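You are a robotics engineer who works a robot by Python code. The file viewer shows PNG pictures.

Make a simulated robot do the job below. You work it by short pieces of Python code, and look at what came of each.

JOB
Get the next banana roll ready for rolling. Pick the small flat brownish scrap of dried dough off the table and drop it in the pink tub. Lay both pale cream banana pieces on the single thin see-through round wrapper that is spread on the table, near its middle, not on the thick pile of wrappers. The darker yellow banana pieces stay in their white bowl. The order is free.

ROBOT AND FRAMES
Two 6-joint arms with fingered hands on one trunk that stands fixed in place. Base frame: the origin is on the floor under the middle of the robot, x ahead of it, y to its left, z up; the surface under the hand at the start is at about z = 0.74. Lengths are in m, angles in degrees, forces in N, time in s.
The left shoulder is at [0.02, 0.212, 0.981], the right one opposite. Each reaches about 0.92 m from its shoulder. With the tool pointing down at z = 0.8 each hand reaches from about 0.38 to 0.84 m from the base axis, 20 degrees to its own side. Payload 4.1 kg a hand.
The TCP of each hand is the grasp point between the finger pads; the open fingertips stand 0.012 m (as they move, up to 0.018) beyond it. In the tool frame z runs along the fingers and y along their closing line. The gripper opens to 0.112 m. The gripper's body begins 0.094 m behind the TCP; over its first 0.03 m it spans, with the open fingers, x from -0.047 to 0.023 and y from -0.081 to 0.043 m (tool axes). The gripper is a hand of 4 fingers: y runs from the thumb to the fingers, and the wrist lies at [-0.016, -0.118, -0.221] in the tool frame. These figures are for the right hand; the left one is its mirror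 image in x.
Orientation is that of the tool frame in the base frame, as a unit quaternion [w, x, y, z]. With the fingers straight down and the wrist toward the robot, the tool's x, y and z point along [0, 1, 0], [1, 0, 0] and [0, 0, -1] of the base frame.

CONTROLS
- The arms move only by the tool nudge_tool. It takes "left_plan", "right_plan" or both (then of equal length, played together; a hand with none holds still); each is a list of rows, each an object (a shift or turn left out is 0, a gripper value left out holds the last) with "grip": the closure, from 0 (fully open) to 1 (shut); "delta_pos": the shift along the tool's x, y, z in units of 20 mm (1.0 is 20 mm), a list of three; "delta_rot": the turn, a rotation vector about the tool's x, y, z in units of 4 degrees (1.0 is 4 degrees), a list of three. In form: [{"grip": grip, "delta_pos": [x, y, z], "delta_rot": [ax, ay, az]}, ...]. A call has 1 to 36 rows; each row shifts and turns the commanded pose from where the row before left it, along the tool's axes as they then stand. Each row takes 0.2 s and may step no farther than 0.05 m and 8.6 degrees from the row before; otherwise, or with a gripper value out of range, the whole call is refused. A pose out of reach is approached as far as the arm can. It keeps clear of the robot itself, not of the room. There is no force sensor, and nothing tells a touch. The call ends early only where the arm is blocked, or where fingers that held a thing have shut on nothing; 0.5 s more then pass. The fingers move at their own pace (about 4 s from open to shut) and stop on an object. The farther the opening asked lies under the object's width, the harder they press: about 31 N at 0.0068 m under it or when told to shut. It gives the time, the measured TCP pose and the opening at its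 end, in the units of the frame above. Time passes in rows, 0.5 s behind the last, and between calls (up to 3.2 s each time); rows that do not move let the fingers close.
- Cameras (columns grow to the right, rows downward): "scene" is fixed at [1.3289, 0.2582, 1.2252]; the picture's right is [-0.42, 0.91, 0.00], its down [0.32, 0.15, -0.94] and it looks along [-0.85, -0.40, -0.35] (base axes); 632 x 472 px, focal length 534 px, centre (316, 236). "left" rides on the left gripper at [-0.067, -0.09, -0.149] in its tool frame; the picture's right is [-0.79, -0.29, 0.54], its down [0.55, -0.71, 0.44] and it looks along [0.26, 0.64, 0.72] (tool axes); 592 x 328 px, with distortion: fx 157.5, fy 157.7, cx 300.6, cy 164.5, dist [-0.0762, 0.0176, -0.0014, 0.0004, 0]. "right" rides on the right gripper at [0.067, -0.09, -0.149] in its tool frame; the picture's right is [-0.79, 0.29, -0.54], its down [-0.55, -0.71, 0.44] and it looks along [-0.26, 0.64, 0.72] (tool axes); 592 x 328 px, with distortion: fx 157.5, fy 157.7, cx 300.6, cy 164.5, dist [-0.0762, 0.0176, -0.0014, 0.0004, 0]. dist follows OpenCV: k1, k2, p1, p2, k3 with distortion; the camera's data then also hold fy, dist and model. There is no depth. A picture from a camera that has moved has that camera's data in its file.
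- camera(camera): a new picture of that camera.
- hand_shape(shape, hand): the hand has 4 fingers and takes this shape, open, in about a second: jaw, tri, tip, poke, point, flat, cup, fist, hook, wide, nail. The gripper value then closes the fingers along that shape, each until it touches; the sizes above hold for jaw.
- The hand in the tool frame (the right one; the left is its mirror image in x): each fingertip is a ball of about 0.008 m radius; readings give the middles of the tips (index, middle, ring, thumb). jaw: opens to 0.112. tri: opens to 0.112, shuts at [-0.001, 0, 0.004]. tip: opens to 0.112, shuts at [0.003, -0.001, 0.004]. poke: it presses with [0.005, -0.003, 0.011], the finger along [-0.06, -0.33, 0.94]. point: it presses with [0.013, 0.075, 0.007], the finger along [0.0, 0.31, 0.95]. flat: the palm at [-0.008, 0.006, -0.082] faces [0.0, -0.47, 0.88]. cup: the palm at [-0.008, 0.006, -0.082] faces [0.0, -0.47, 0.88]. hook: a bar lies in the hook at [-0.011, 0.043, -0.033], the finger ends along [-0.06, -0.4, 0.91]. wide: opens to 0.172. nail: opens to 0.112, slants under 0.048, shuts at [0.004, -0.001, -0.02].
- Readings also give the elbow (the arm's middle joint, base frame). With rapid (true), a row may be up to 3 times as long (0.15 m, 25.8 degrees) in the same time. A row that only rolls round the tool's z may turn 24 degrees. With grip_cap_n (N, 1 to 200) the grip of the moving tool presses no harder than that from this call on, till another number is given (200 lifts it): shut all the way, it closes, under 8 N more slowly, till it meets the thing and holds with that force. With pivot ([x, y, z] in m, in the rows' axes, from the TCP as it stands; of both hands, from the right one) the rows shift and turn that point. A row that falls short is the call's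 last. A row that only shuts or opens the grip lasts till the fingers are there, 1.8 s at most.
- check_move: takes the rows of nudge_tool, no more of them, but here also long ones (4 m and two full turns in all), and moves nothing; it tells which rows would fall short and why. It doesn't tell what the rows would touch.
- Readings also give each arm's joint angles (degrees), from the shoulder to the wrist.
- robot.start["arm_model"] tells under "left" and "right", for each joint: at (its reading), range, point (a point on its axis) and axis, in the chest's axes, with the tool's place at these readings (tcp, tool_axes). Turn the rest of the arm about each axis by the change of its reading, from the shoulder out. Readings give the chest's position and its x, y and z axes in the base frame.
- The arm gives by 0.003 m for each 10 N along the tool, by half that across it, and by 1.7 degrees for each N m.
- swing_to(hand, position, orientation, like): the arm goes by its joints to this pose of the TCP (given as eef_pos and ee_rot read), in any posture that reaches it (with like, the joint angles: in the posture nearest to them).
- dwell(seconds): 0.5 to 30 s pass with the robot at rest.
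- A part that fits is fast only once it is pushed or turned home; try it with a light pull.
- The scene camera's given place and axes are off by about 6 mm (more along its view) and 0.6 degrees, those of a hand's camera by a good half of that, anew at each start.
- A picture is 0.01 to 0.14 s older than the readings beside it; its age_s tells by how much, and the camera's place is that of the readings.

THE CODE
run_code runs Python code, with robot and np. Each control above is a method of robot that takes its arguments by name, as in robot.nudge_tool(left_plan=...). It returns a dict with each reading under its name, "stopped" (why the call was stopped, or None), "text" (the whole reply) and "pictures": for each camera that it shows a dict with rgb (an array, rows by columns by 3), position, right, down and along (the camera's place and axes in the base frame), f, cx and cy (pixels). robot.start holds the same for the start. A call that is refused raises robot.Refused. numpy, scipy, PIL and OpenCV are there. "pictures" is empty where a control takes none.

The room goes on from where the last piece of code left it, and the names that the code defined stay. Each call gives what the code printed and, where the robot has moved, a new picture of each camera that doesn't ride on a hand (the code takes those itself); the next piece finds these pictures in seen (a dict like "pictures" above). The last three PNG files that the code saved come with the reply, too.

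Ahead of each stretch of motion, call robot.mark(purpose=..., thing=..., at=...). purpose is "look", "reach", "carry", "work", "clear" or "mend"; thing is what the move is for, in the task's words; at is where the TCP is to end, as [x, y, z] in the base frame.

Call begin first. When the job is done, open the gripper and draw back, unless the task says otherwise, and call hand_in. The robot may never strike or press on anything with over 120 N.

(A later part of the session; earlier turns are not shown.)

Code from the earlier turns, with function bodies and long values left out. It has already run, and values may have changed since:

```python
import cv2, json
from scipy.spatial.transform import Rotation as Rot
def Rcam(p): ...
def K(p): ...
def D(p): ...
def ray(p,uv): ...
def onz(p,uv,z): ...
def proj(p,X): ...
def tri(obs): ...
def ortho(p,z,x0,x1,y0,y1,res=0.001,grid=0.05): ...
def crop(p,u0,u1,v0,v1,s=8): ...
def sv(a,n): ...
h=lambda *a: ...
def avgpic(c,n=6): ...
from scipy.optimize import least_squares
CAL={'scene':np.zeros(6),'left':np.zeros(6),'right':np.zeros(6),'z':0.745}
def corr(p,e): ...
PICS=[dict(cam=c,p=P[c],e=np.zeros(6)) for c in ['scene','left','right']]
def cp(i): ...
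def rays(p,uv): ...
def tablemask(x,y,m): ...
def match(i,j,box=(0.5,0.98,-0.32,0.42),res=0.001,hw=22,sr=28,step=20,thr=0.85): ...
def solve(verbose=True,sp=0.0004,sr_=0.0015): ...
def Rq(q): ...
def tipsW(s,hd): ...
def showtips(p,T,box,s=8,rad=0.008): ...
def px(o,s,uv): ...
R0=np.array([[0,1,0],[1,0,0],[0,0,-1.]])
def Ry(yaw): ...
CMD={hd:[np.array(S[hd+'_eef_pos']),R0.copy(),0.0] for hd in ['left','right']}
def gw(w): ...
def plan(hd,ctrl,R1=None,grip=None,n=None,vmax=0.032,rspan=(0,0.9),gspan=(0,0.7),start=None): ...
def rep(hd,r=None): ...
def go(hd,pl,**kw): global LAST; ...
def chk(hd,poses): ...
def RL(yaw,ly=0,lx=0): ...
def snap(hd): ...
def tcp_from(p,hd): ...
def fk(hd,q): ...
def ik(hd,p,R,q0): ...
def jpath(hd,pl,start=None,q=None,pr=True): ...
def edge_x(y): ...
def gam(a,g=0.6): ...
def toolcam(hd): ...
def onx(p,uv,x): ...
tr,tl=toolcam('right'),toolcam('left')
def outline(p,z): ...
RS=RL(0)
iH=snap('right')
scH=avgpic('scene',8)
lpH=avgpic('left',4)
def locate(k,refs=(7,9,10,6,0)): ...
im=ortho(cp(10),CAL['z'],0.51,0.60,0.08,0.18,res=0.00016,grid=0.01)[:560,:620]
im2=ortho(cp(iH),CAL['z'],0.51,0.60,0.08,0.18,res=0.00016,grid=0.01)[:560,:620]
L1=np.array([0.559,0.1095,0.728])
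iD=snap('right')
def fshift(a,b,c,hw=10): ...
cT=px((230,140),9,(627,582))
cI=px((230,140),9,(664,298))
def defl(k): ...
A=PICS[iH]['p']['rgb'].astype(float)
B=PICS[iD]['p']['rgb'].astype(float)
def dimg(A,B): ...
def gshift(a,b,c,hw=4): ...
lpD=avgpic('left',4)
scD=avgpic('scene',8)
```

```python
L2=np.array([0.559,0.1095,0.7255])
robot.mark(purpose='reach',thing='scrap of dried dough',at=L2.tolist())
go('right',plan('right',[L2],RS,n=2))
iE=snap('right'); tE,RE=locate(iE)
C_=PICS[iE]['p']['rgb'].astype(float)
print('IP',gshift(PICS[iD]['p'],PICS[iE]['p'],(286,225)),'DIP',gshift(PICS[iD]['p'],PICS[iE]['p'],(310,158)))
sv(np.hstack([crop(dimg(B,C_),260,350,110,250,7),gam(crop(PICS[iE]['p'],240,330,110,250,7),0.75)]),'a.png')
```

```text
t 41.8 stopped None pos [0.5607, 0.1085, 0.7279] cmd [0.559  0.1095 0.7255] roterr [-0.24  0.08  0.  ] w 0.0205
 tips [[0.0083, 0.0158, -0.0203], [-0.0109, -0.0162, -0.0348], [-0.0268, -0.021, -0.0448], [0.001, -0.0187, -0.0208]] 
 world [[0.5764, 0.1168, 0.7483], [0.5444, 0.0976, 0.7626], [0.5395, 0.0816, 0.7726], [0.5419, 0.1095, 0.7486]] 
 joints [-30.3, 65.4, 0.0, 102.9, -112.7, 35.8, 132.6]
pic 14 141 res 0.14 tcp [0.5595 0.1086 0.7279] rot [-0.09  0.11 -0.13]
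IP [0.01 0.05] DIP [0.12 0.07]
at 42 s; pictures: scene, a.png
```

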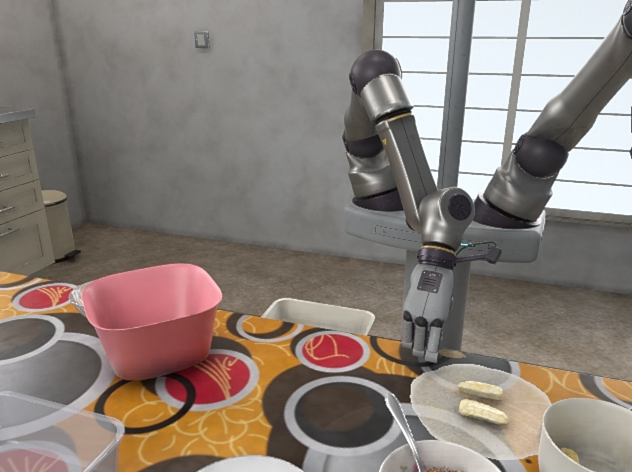

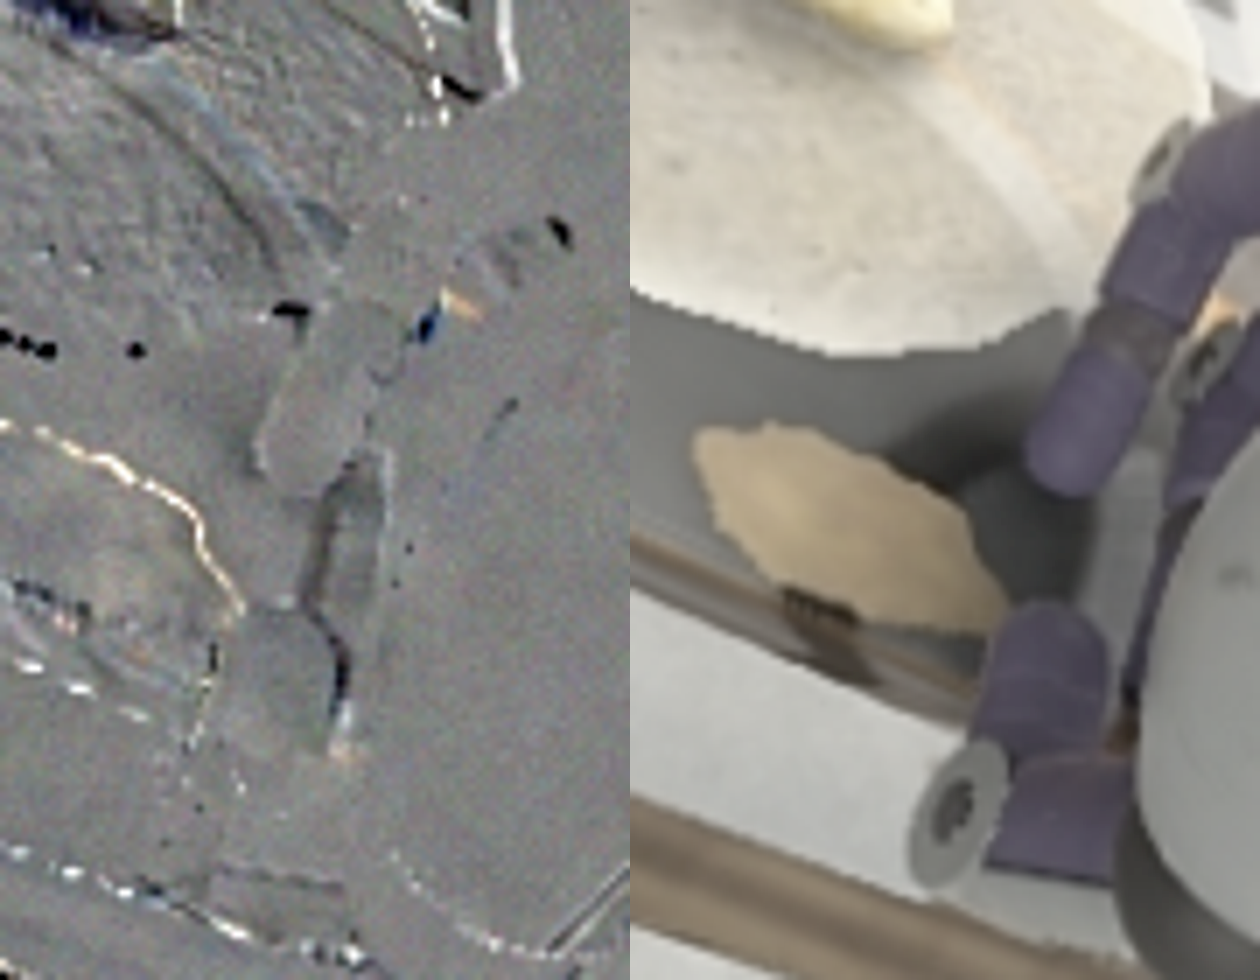

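```python
def pts(hd,W):
    p,R,g=CMD[hd];rows=[]
    for q in W:
        q=np.array(q,float);rows.append({'delta_pos':(R.T@(q-p)/0.02).tolist()});p=q
    return rows,[p,R,g]
W=np.array([(0.5402,0.111,.7282),(0.5375,0.116,.7288),(0.535,0.123,.7288),(0.533,0.130,.7288),(0.5325,0.135,.7288),(0.5338,0.1368,.7288),(0.536,0.137,.7288),(0.5375,0.137,.7282),(0.5375,0.137,.7258)])+[0.0175,-0.0002,0]
robot.mark(purpose='reach',thing='scrap of dried dough',at=W[-1].tolist())
go('right',pts('right',W))
iF=snap('right'); tF,RF=locate(iF)
F_=PICS[iF]['p']['rgb'].astype(float)
sv(np.hstack([crop(dimg(B,F_),260,350,110,250,7),gam(crop(PICS[iF]['p'],250,340,110,250,7),0.75)]),'a.png')
lpF=avgpic('left',4)
sv(gam(np.hstack([ortho(p,CAL['z'],0.51,0.60,0.08,0.18,res=0.00016,grid=0.01)[:560,:620] for p in (cp(iF),corr(lpF,CAL['left']+PICS[6]['e']))]),0.8),'b.png')
print('thumb',onz(cp(iF),cT,0.7495).round(4),'index',onz(cp(iF),cI,0.7495).round(4))
```

```text
t 44.0 stopped None pos [0.5567, 0.1371, 0.7288] cmd [0.555  0.1368 0.7258] roterr [-0.24  0.08  0.08] w 0.0201
 tips [[0.0083, 0.0158, -0.0203], [-0.0109, -0.0162, -0.0348], [-0.0268, -0.021, -0.0448], [0.0013, -0.0181, -0.0215]] 
 world [[0.5724, 0.1453, 0.7492], [0.5403, 0.1262, 0.7635], [0.5355, 0.1103, 0.7735], [0.5385, 0.1384, 0.7502]] 
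 joints [-33.8, 67.5, 0.0, 99.6, -107.3, 36.1, 130.2]
pic 15 220 res 0.115 tcp [0.5555 0.1367 0.7278] rot [-0.17  0.1  -0.08]
thumb [0.5379 0.1379 0.7495] index [0.5731 0.1452 0.7495]
at 44 s; pictures: scene, a.png, b.png
```

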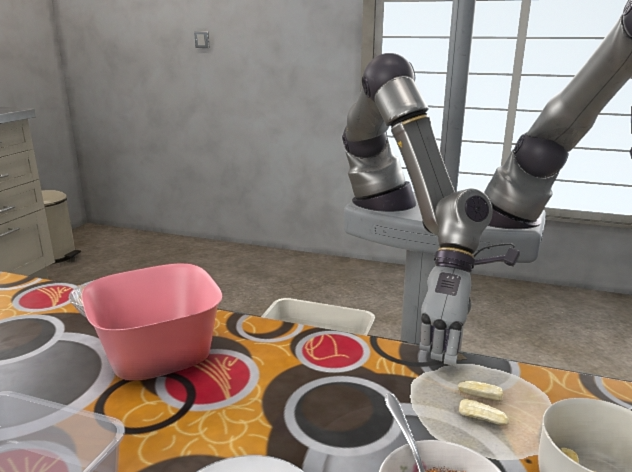

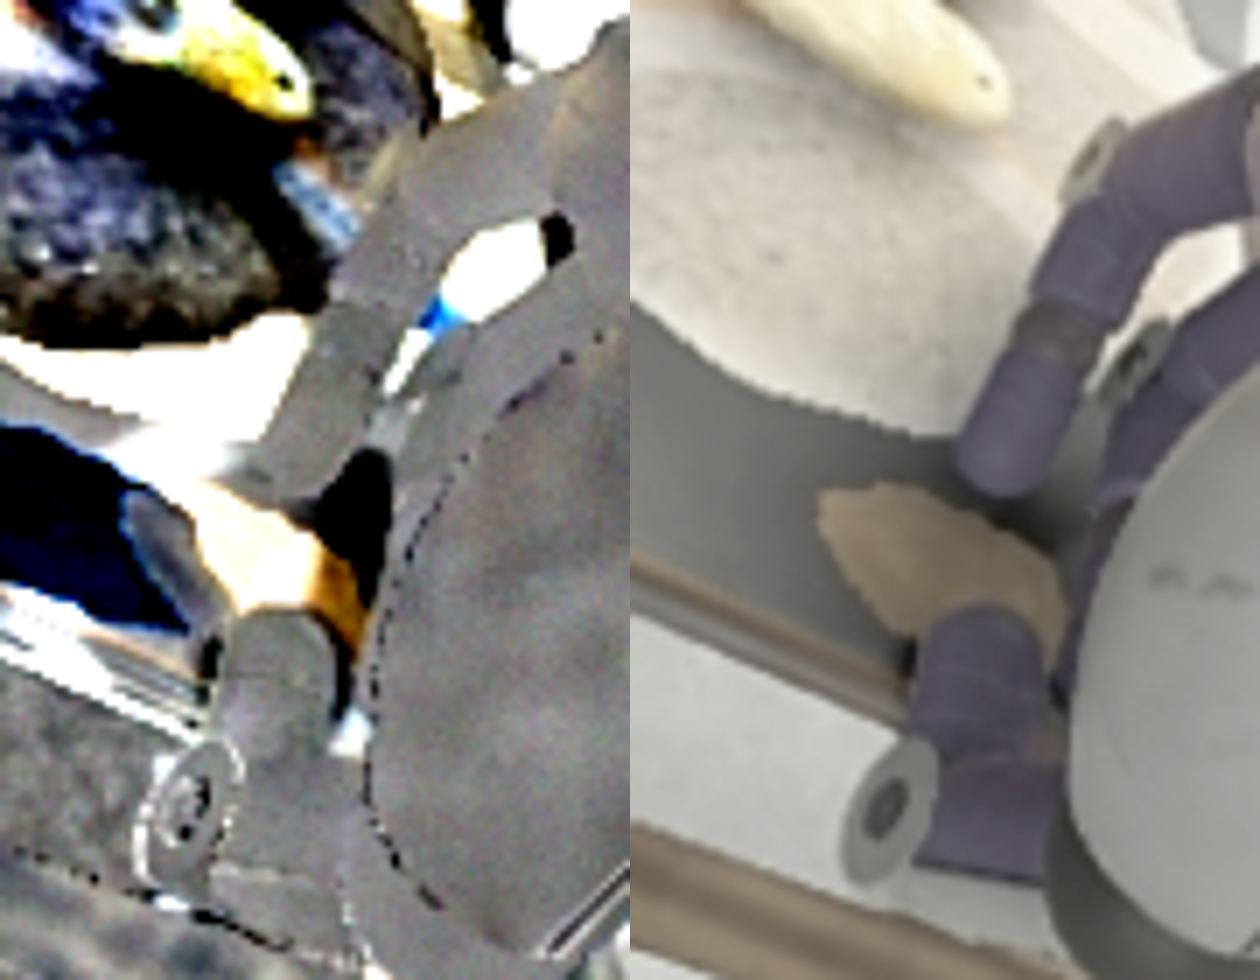

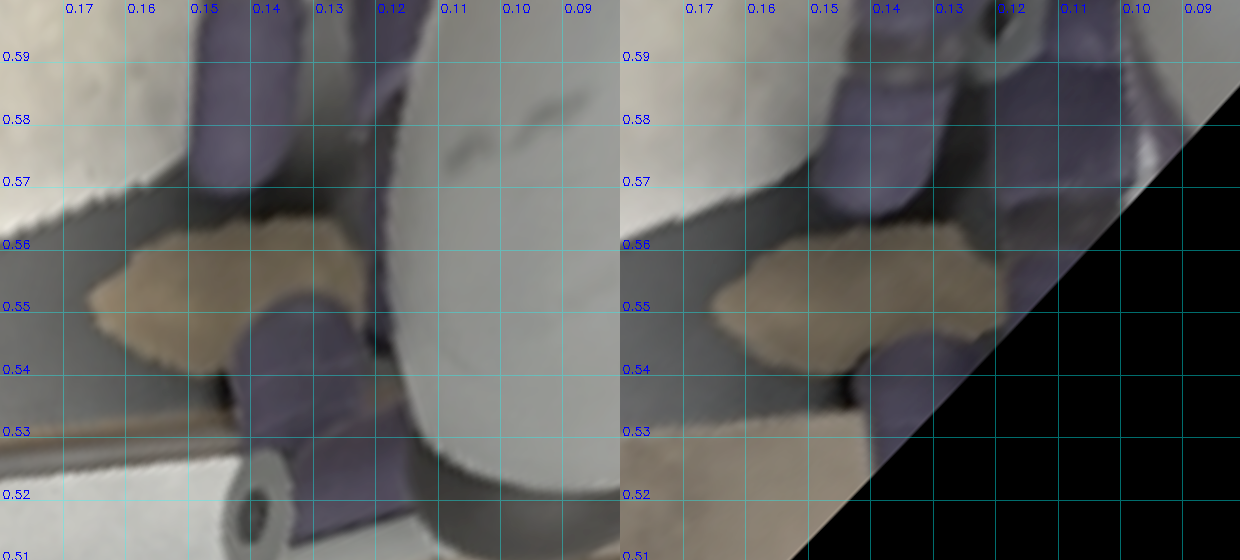

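```python
go('right',([{'grip':1.0}],[CMD['right'][0],CMD['right'][1],1.0]),grip_cap_n=5)
iG=snap('right'); locate(iG)
sv(gam(np.hstack([crop(PICS[k]['p'],250,340,130,250,7) for k in (iF,iG)]),0.75),'a.png')
lpG=avgpic('left',4); scG=avgpic('scene',4)
sv(gam(np.hstack([ortho(p,CAL['z'],0.51,0.60,0.08,0.18,res=0.00016,grid=0.01)[:560,:620] for p in (cp(iG),corr(lpG,CAL['left']+PICS[6]['e']))]),0.8),'b.png')
sv(gam(crop(scG,410,490,325,385,11),0.7),'c.png')
```

```text
t 46.3 stopped None pos [0.5567, 0.1369, 0.7285] cmd [0.555  0.1368 0.7258] roterr [-0.24  0.08  0.  ] w 0.0101
 tips [[0.0077, 0.0126, -0.0207], [-0.0111, -0.0193, -0.0441], [-0.0278, -0.0235, -0.0534], [0.0006, -0.0095, -0.0217]] 
 world [[0.5692, 0.1446, 0.7493], [0.5372, 0.1257, 0.7725], [0.533, 0.109, 0.7818], [0.5471, 0.1375, 0.7502]] 
 joints [-33.7, 67.5, 0.0, 99.6, -107.3, 36.0, 130.2]
pic 16 220 res 0.12 tcp [0.5552 0.1364 0.7276] rot [-0.09  0.12 -0.06]
at 46 s; pictures: scene, a.png, b.png, c.png
```

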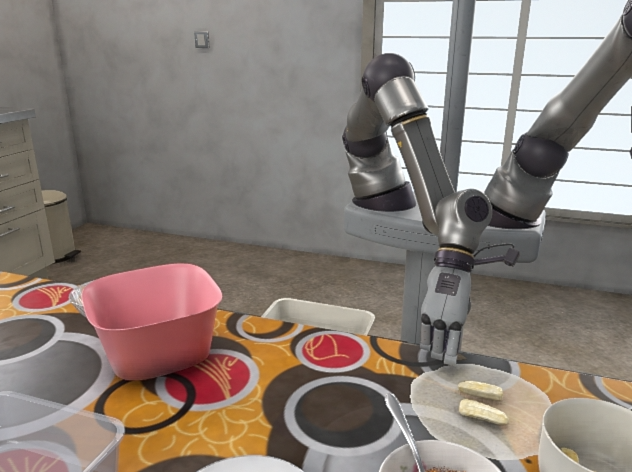

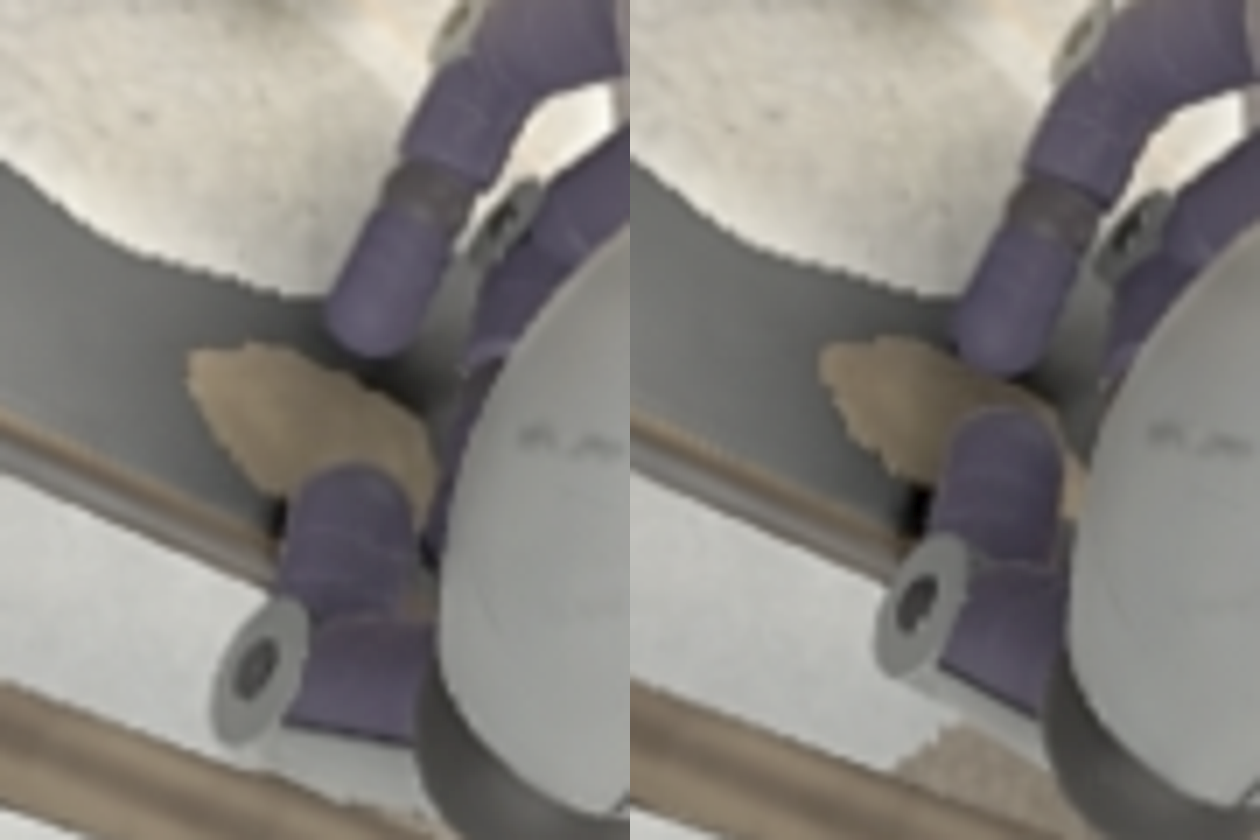

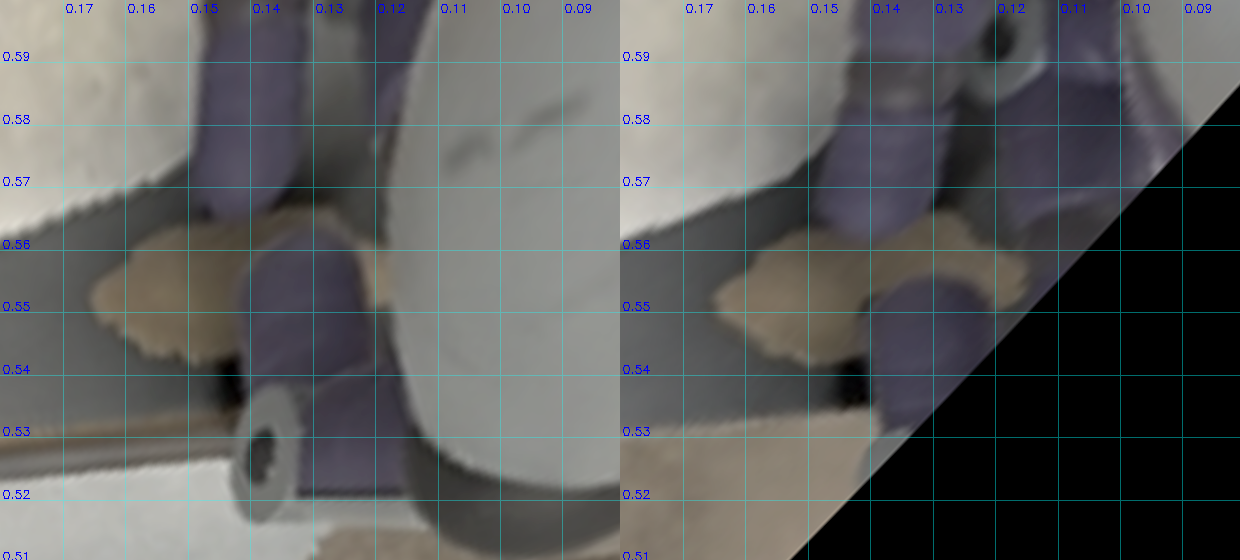

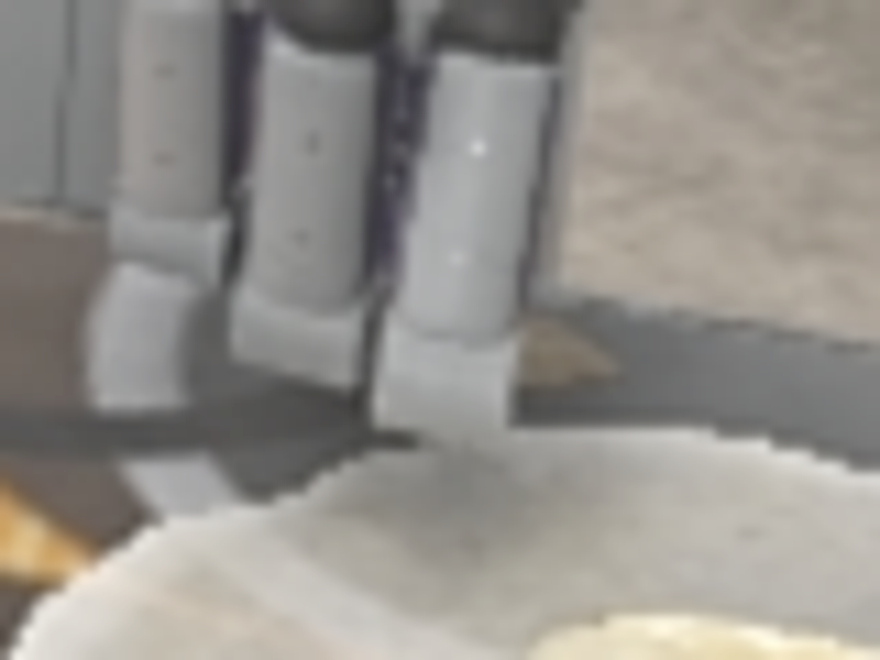

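```python
p=CMD['right'][0]
robot.mark(purpose='carry',thing='scrap of dried dough to the pink tub',at=[0.74,-0.29,0.84])
go('right',pts('right',[p+[0,0,0.006],p+[0,0,0.013],p+[0.002,-0.002,0.02]]))
iL=snap('right')
sv(gam(np.hstack([crop(PICS[k]['p'],250,340,130,250,7) for k in (iG,iL)]),0.75),'a.png')
lpG=avgpic('left',4); scG=avgpic('scene',4)
sv(gam(crop(lpG,472,592,110,200,9),0.75),'b.png')
sv(gam(crop(scG,410,490,315,385,11),0.7),'c.png')
```

```text
t 47.4 stopped stopped in row 3 (right hand): the held thing left the tool; the commanded pose is now the measured one pos [0.5581, 0.1348, 0.7459] cmd [0.557  0.1348 0.7458] roterr [-0.16 -0.    0.  ] w 0.0
 tips [[0.0063, 0.0043, -0.0193], [-0.0109, -0.0166, -0.0348], [-0.0273, -0.0206, -0.0458], [0.0003, -0.0075, -0.021]] 
 world [[0.5623, 0.1411, 0.7652], [0.5414, 0.1239, 0.7807], [0.5374, 0.1075, 0.7916], [0.5505, 0.1351, 0.7669]] 
 joints [-34.4, 65.5, 0.0, 99.8, -104.2, 35.7, 127.0]
time_s: 47.4
left_eef_pos: [0.5849, 0.4309, 0.918]
left_ee_rot: [-0.001, 0.671, 0.742, 0.001]
left_grip_width: 0.1076
left_shape: tri
left_fingertips: [[-0.0118, 0.0632, 0.0043], [0.0107, 0.064, 0.0041], [0.0275, -0.022, -0.0457], [0.0005, -0.064, 0.0025]]
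left_joint angles: [13.1, 25.6, 0.0, 98.1, -38.1, 17.8, 18.6]
left_elbow: [0.2108, 0.3621, 1.2654]
right_eef_pos: [0.5581, 0.1348, 0.7459]
right_ee_rot: [0.001, 0.707, 0.707, 0.001]
right_grip_width: 0.0
right_shape: nail
right_fingertips: [[0.0063, 0.0043, -0.0193], [-0.0109, -0.0166, -0.0348], [-0.0273, -0.0206, -0.0458], [0.0003, -0.0075, -0.021]]
right_joint angles: [-34.4, 65.5, 0.0, 99.8, -104.2, 35.7, 127.0]
right_elbow: [0.3111, -0.0658, 1.1628]
right joints allow a turn about the tool's z of: [70.0, -40.0]
chest position: [-0.0003, 0.0008, 0.9818]
chest axes: [[1.0, 0.0, 0.0], [0.0, 1.0, 0.0], [0.0, 0.0, 1.0]]
stopped in row 3 (right hand): the held thing left the tool; the commanded pose is now the measured one
at 47 s; pictures: scene, a.png, b.png, c.png
```

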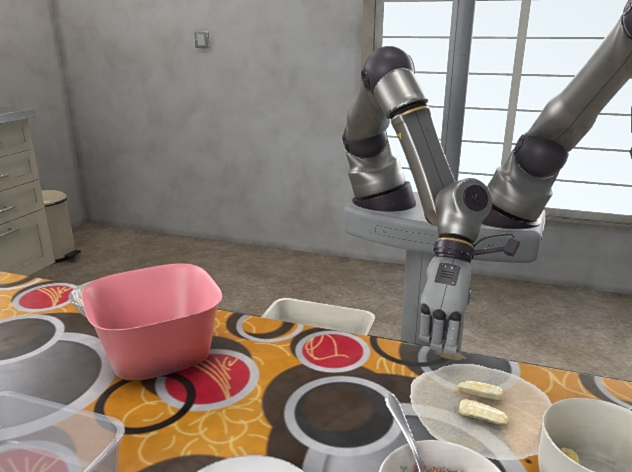

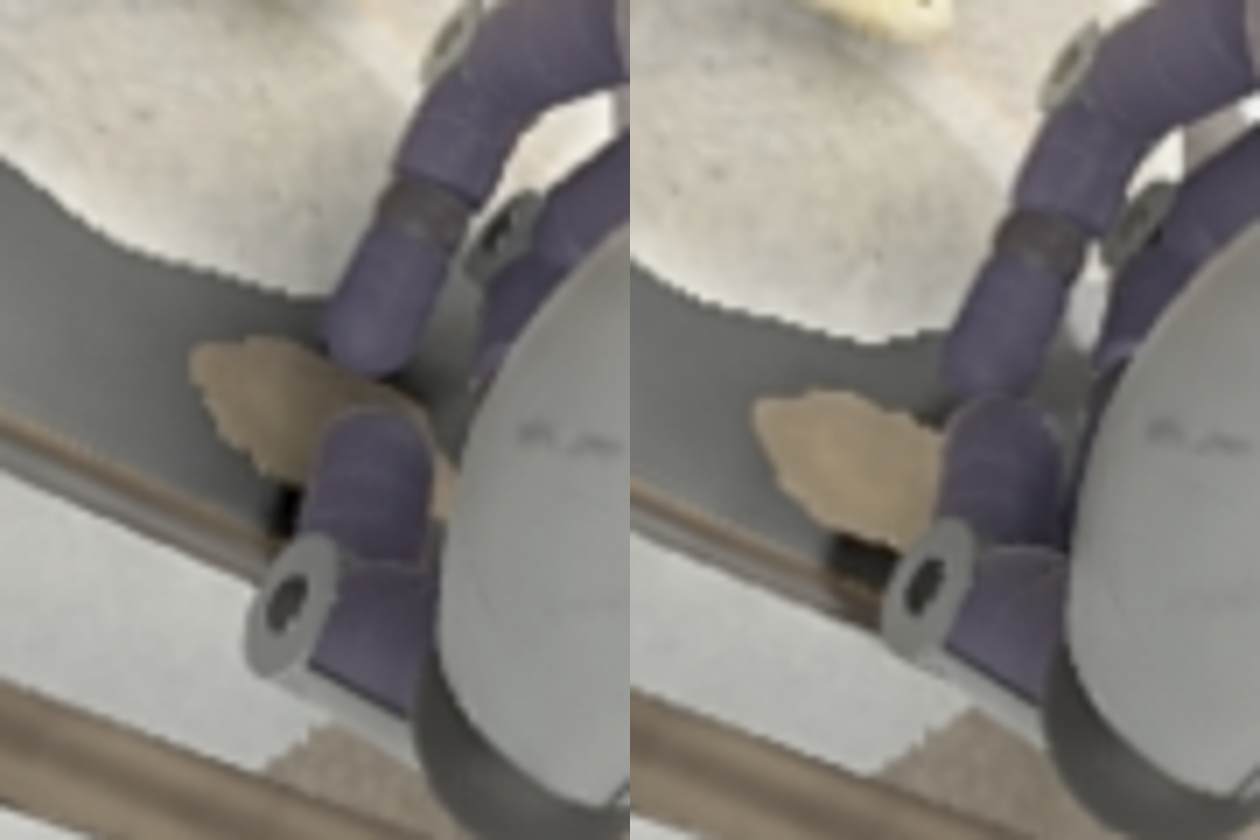

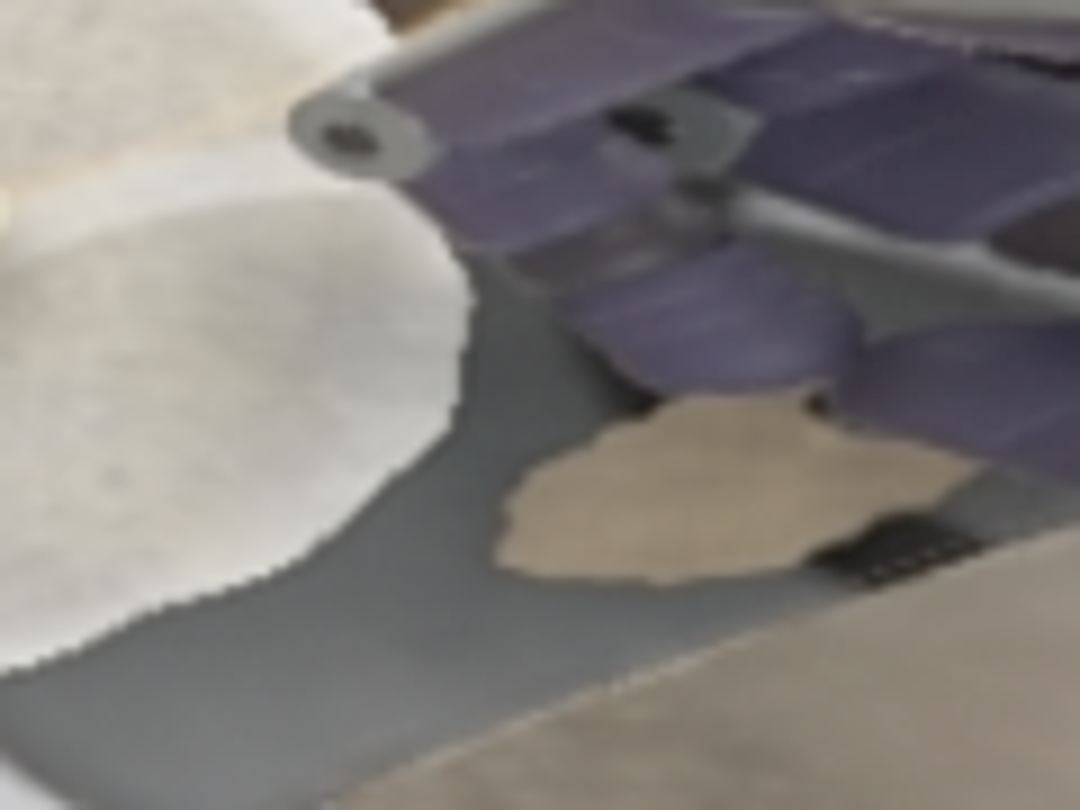

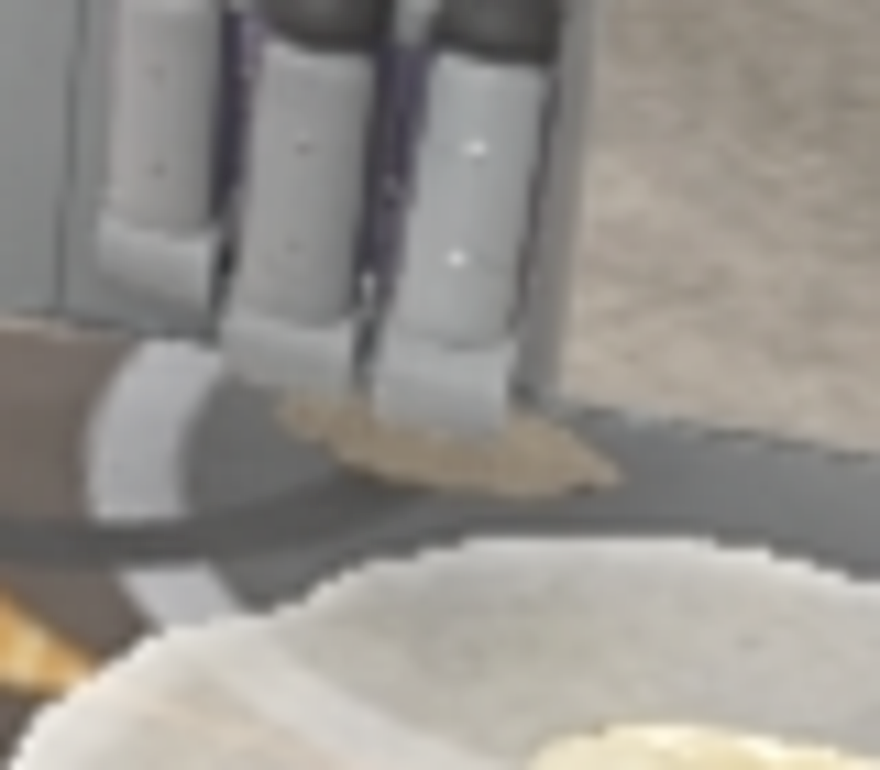

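```python
tL,RL_=locate(iL)
lc2=corr(lpG,CAL['left']+PICS[6]['e'])
sv(gam(np.hstack([ortho(p,CAL['z']+0.0007,0.52,0.59,0.10,0.18,res=0.0002,grid=0.01)[:350,:400] for p in (cp(iL),lc2,corr(scG,CAL['scene']))]),0.8),'a.png')
sv(gam(np.hstack([crop(PICS[k]['p'],270,320,160,235,8) for k in (iE,iF,iG)]),0.6),'b.png')
for k,c in [(iE,(286,225)),(iF,(286,225))]:
    print(k,gshift(PICS[iD]['p'],PICS[k]['p'],c))
sv(gam(crop(PICS[iG]['p'],272,322,165,215,20),0.5),'c.png')
```

```text
pic 17 238 res 0.13 tcp [0.5575 0.1348 0.7453] rot [-0.11  0.03 -0.16]
14 [0.01 0.05]
15 [0.41 0.08]
at 47 s; pictures: a.png, b.png, c.png
```

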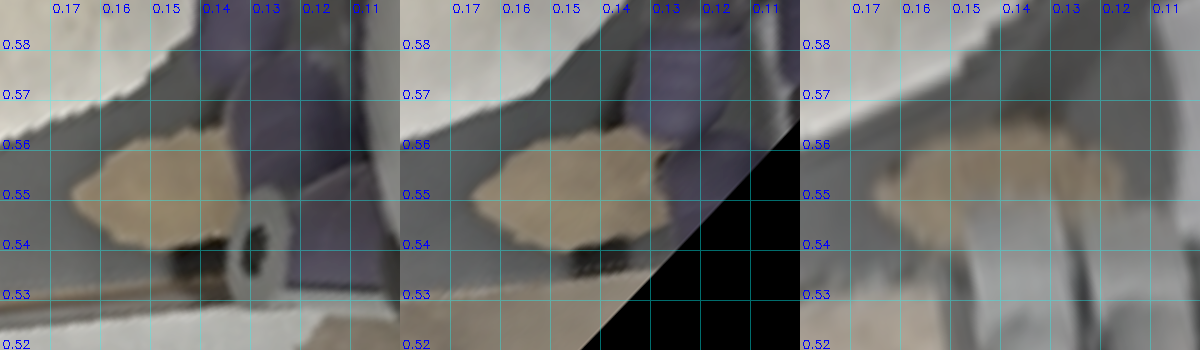

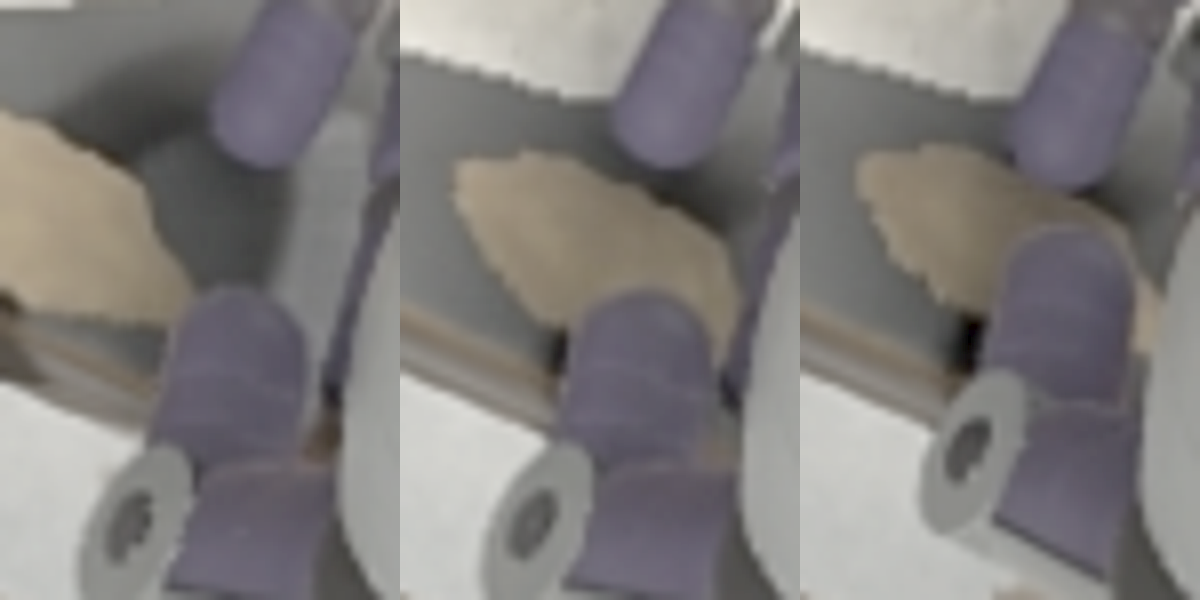

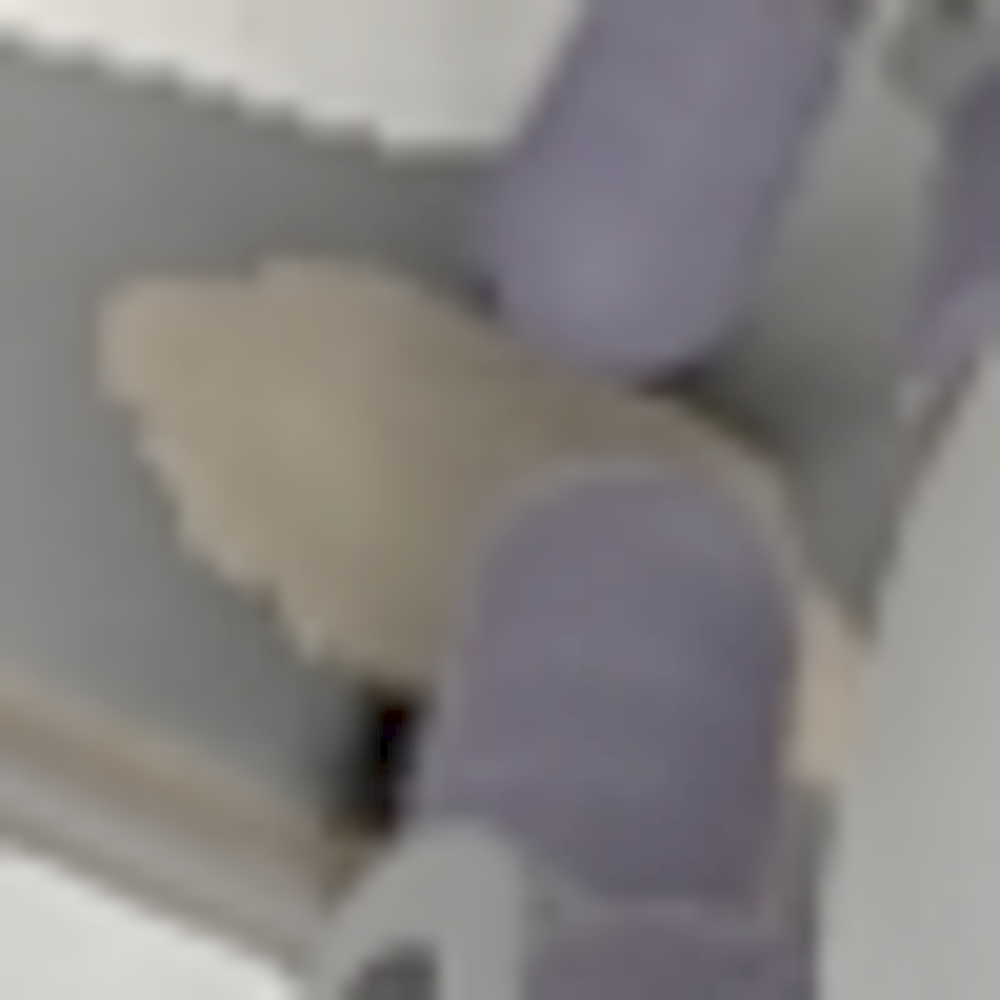

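```python
CMD['right']=[np.array([0.5572,0.1349,0.7453]),RL(0,0,-0.1),1.0]
RS=RL(1,0,-1.5)
G=np.array([0.5532,0.1378,0.7245])
robot.mark(purpose='mend',thing='scrap of dried dough',at=G.tolist())
pl=plan('right',[(0.5532,0.1378,0.742),G],RS,n=7,grip=gw(0.0205),gspan=(0,1),rspan=(0,0.6))
go('right',pl)
i1=snap('right'); locate(i1)
print('thumb',onz(cp(i1),cT,0.7495).round(4),'index',onz(cp(i1),cI,0.7495).round(4))
lp1=avgpic('left',4)
sv(gam(np.hstack([crop(PICS[k]['p'],270,320,160,235,10) for k in (iF,i1)]),0.6),'a.png')
sv(gam(np.hstack([ortho(p,CAL['z'],0.51,0.60,0.08,0.18,res=0.00016,grid=0.01)[:560,:620] for p in (cp(i1),corr(lp1,CAL['left']+PICS[6]['e']))]),0.8),'b.png')
```

```text
t 49.2 stopped None pos [0.554, 0.1372, 0.7288] cmd [0.5532 0.1378 0.7245] roterr [-0.04  0.07 -0.13] w 0.0202
 tips [[0.0082, 0.017, -0.0199], [-0.0109, -0.0166, -0.0348], [-0.0273, -0.0206, -0.0458], [0.0002, -0.0187, -0.0209]] 
 world [[0.5703, 0.1457, 0.7492], [0.5367, 0.1259, 0.7631], [0.5327, 0.1094, 0.774], [0.5347, 0.137, 0.7492]] 
 joints [-33.5, 67.3, 0.0, 101.0, -111.5, 36.8, 133.1]
pic 18 222 res 0.115 tcp [0.5534 0.1374 0.7277] rot [-1.5   0.06 -1.18]
thumb [0.535  0.1385 0.7495] index [0.5706 0.1461 0.7495]
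at 49 s; pictures: scene, a.png, b.png
```

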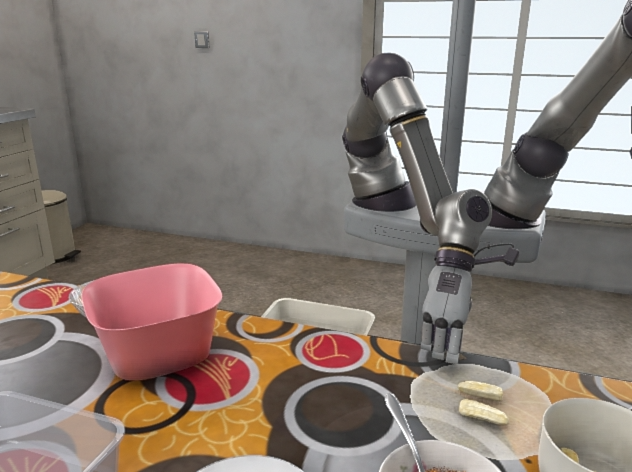

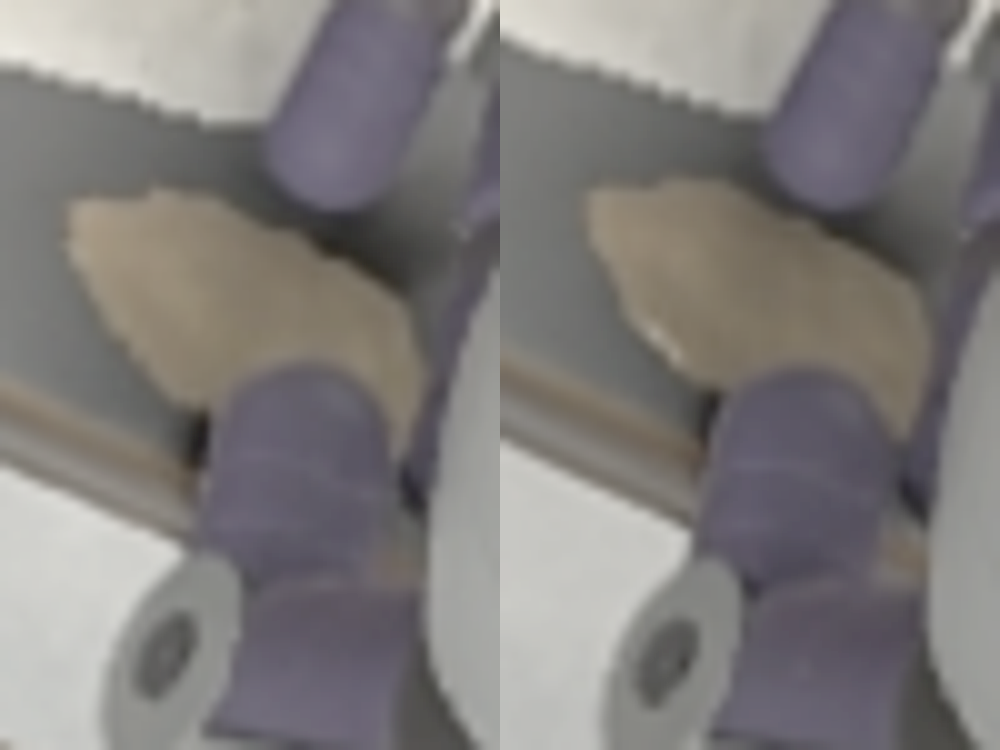

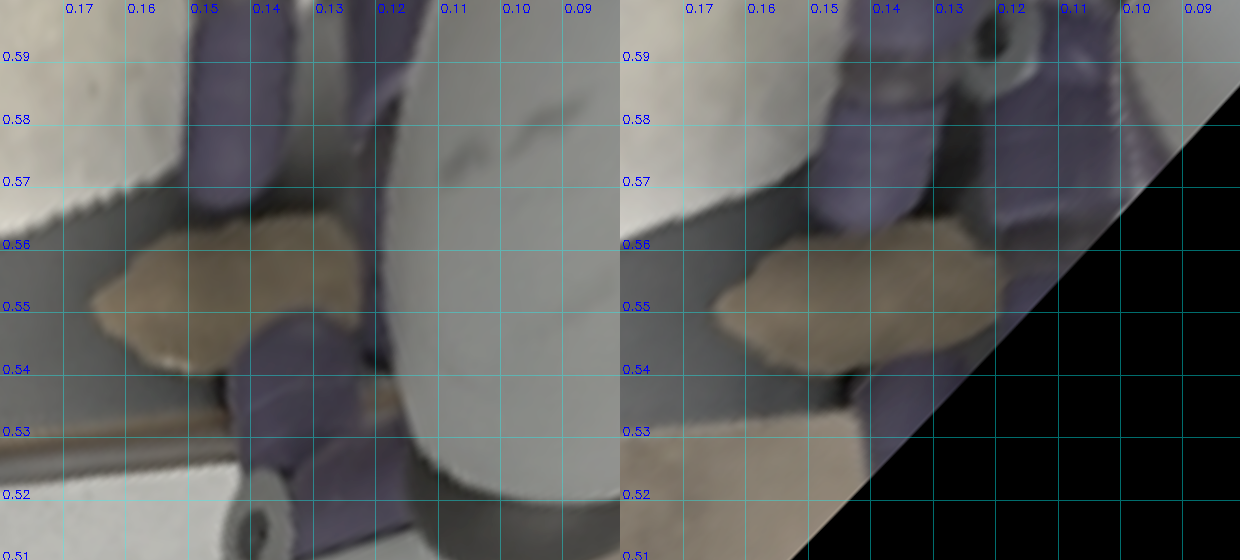

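```python
go('right',([{'grip':1.0}],[CMD['right'][0],CMD['right'][1],1.0]),grip_cap_n=5)
i2=snap('right'); locate(i2)
lp2=avgpic('left',4)
sv(gam(np.hstack([crop(PICS[k]['p'],270,320,160,235,10) for k in (iG,i2)]),0.6),'a.png')
sv(gam(np.hstack([ortho(p,CAL['z'],0.51,0.60,0.08,0.18,res=0.00016,grid=0.01)[:560,:620] for p in (cp(i2),corr(lp2,CAL['left']+PICS[6]['e']))]),0.8),'b.png')
sv(gam(np.vstack([crop(p,502,592,130,185,10) for p in (lp1,lp2)]),0.6),'c.png')
```

```text
t 51.5 stopped None pos [0.5558, 0.138, 0.7276] cmd [0.5532 0.1378 0.7245] roterr [-0.12 -0.01 -0.13] w 0.0094
 tips [[0.0076, 0.0121, -0.0199], [-0.0109, -0.0191, -0.0444], [-0.0275, -0.0242, -0.0547], [0.0013, -0.0096, -0.0227]] 
 world [[0.5672, 0.1458, 0.7478], [0.5357, 0.1267, 0.7714], [0.5306, 0.11, 0.7816], [0.5455, 0.1391, 0.75]] 
 joints [-33.4, 67.4, 0.0, 100.8, -111.5, 36.8, 133.0]
pic 19 223 res 0.125 tcp [0.5538 0.1374 0.7279] rot [-1.45  0.07 -1.11]
at 52 s; pictures: scene, a.png, b.png, c.png
```

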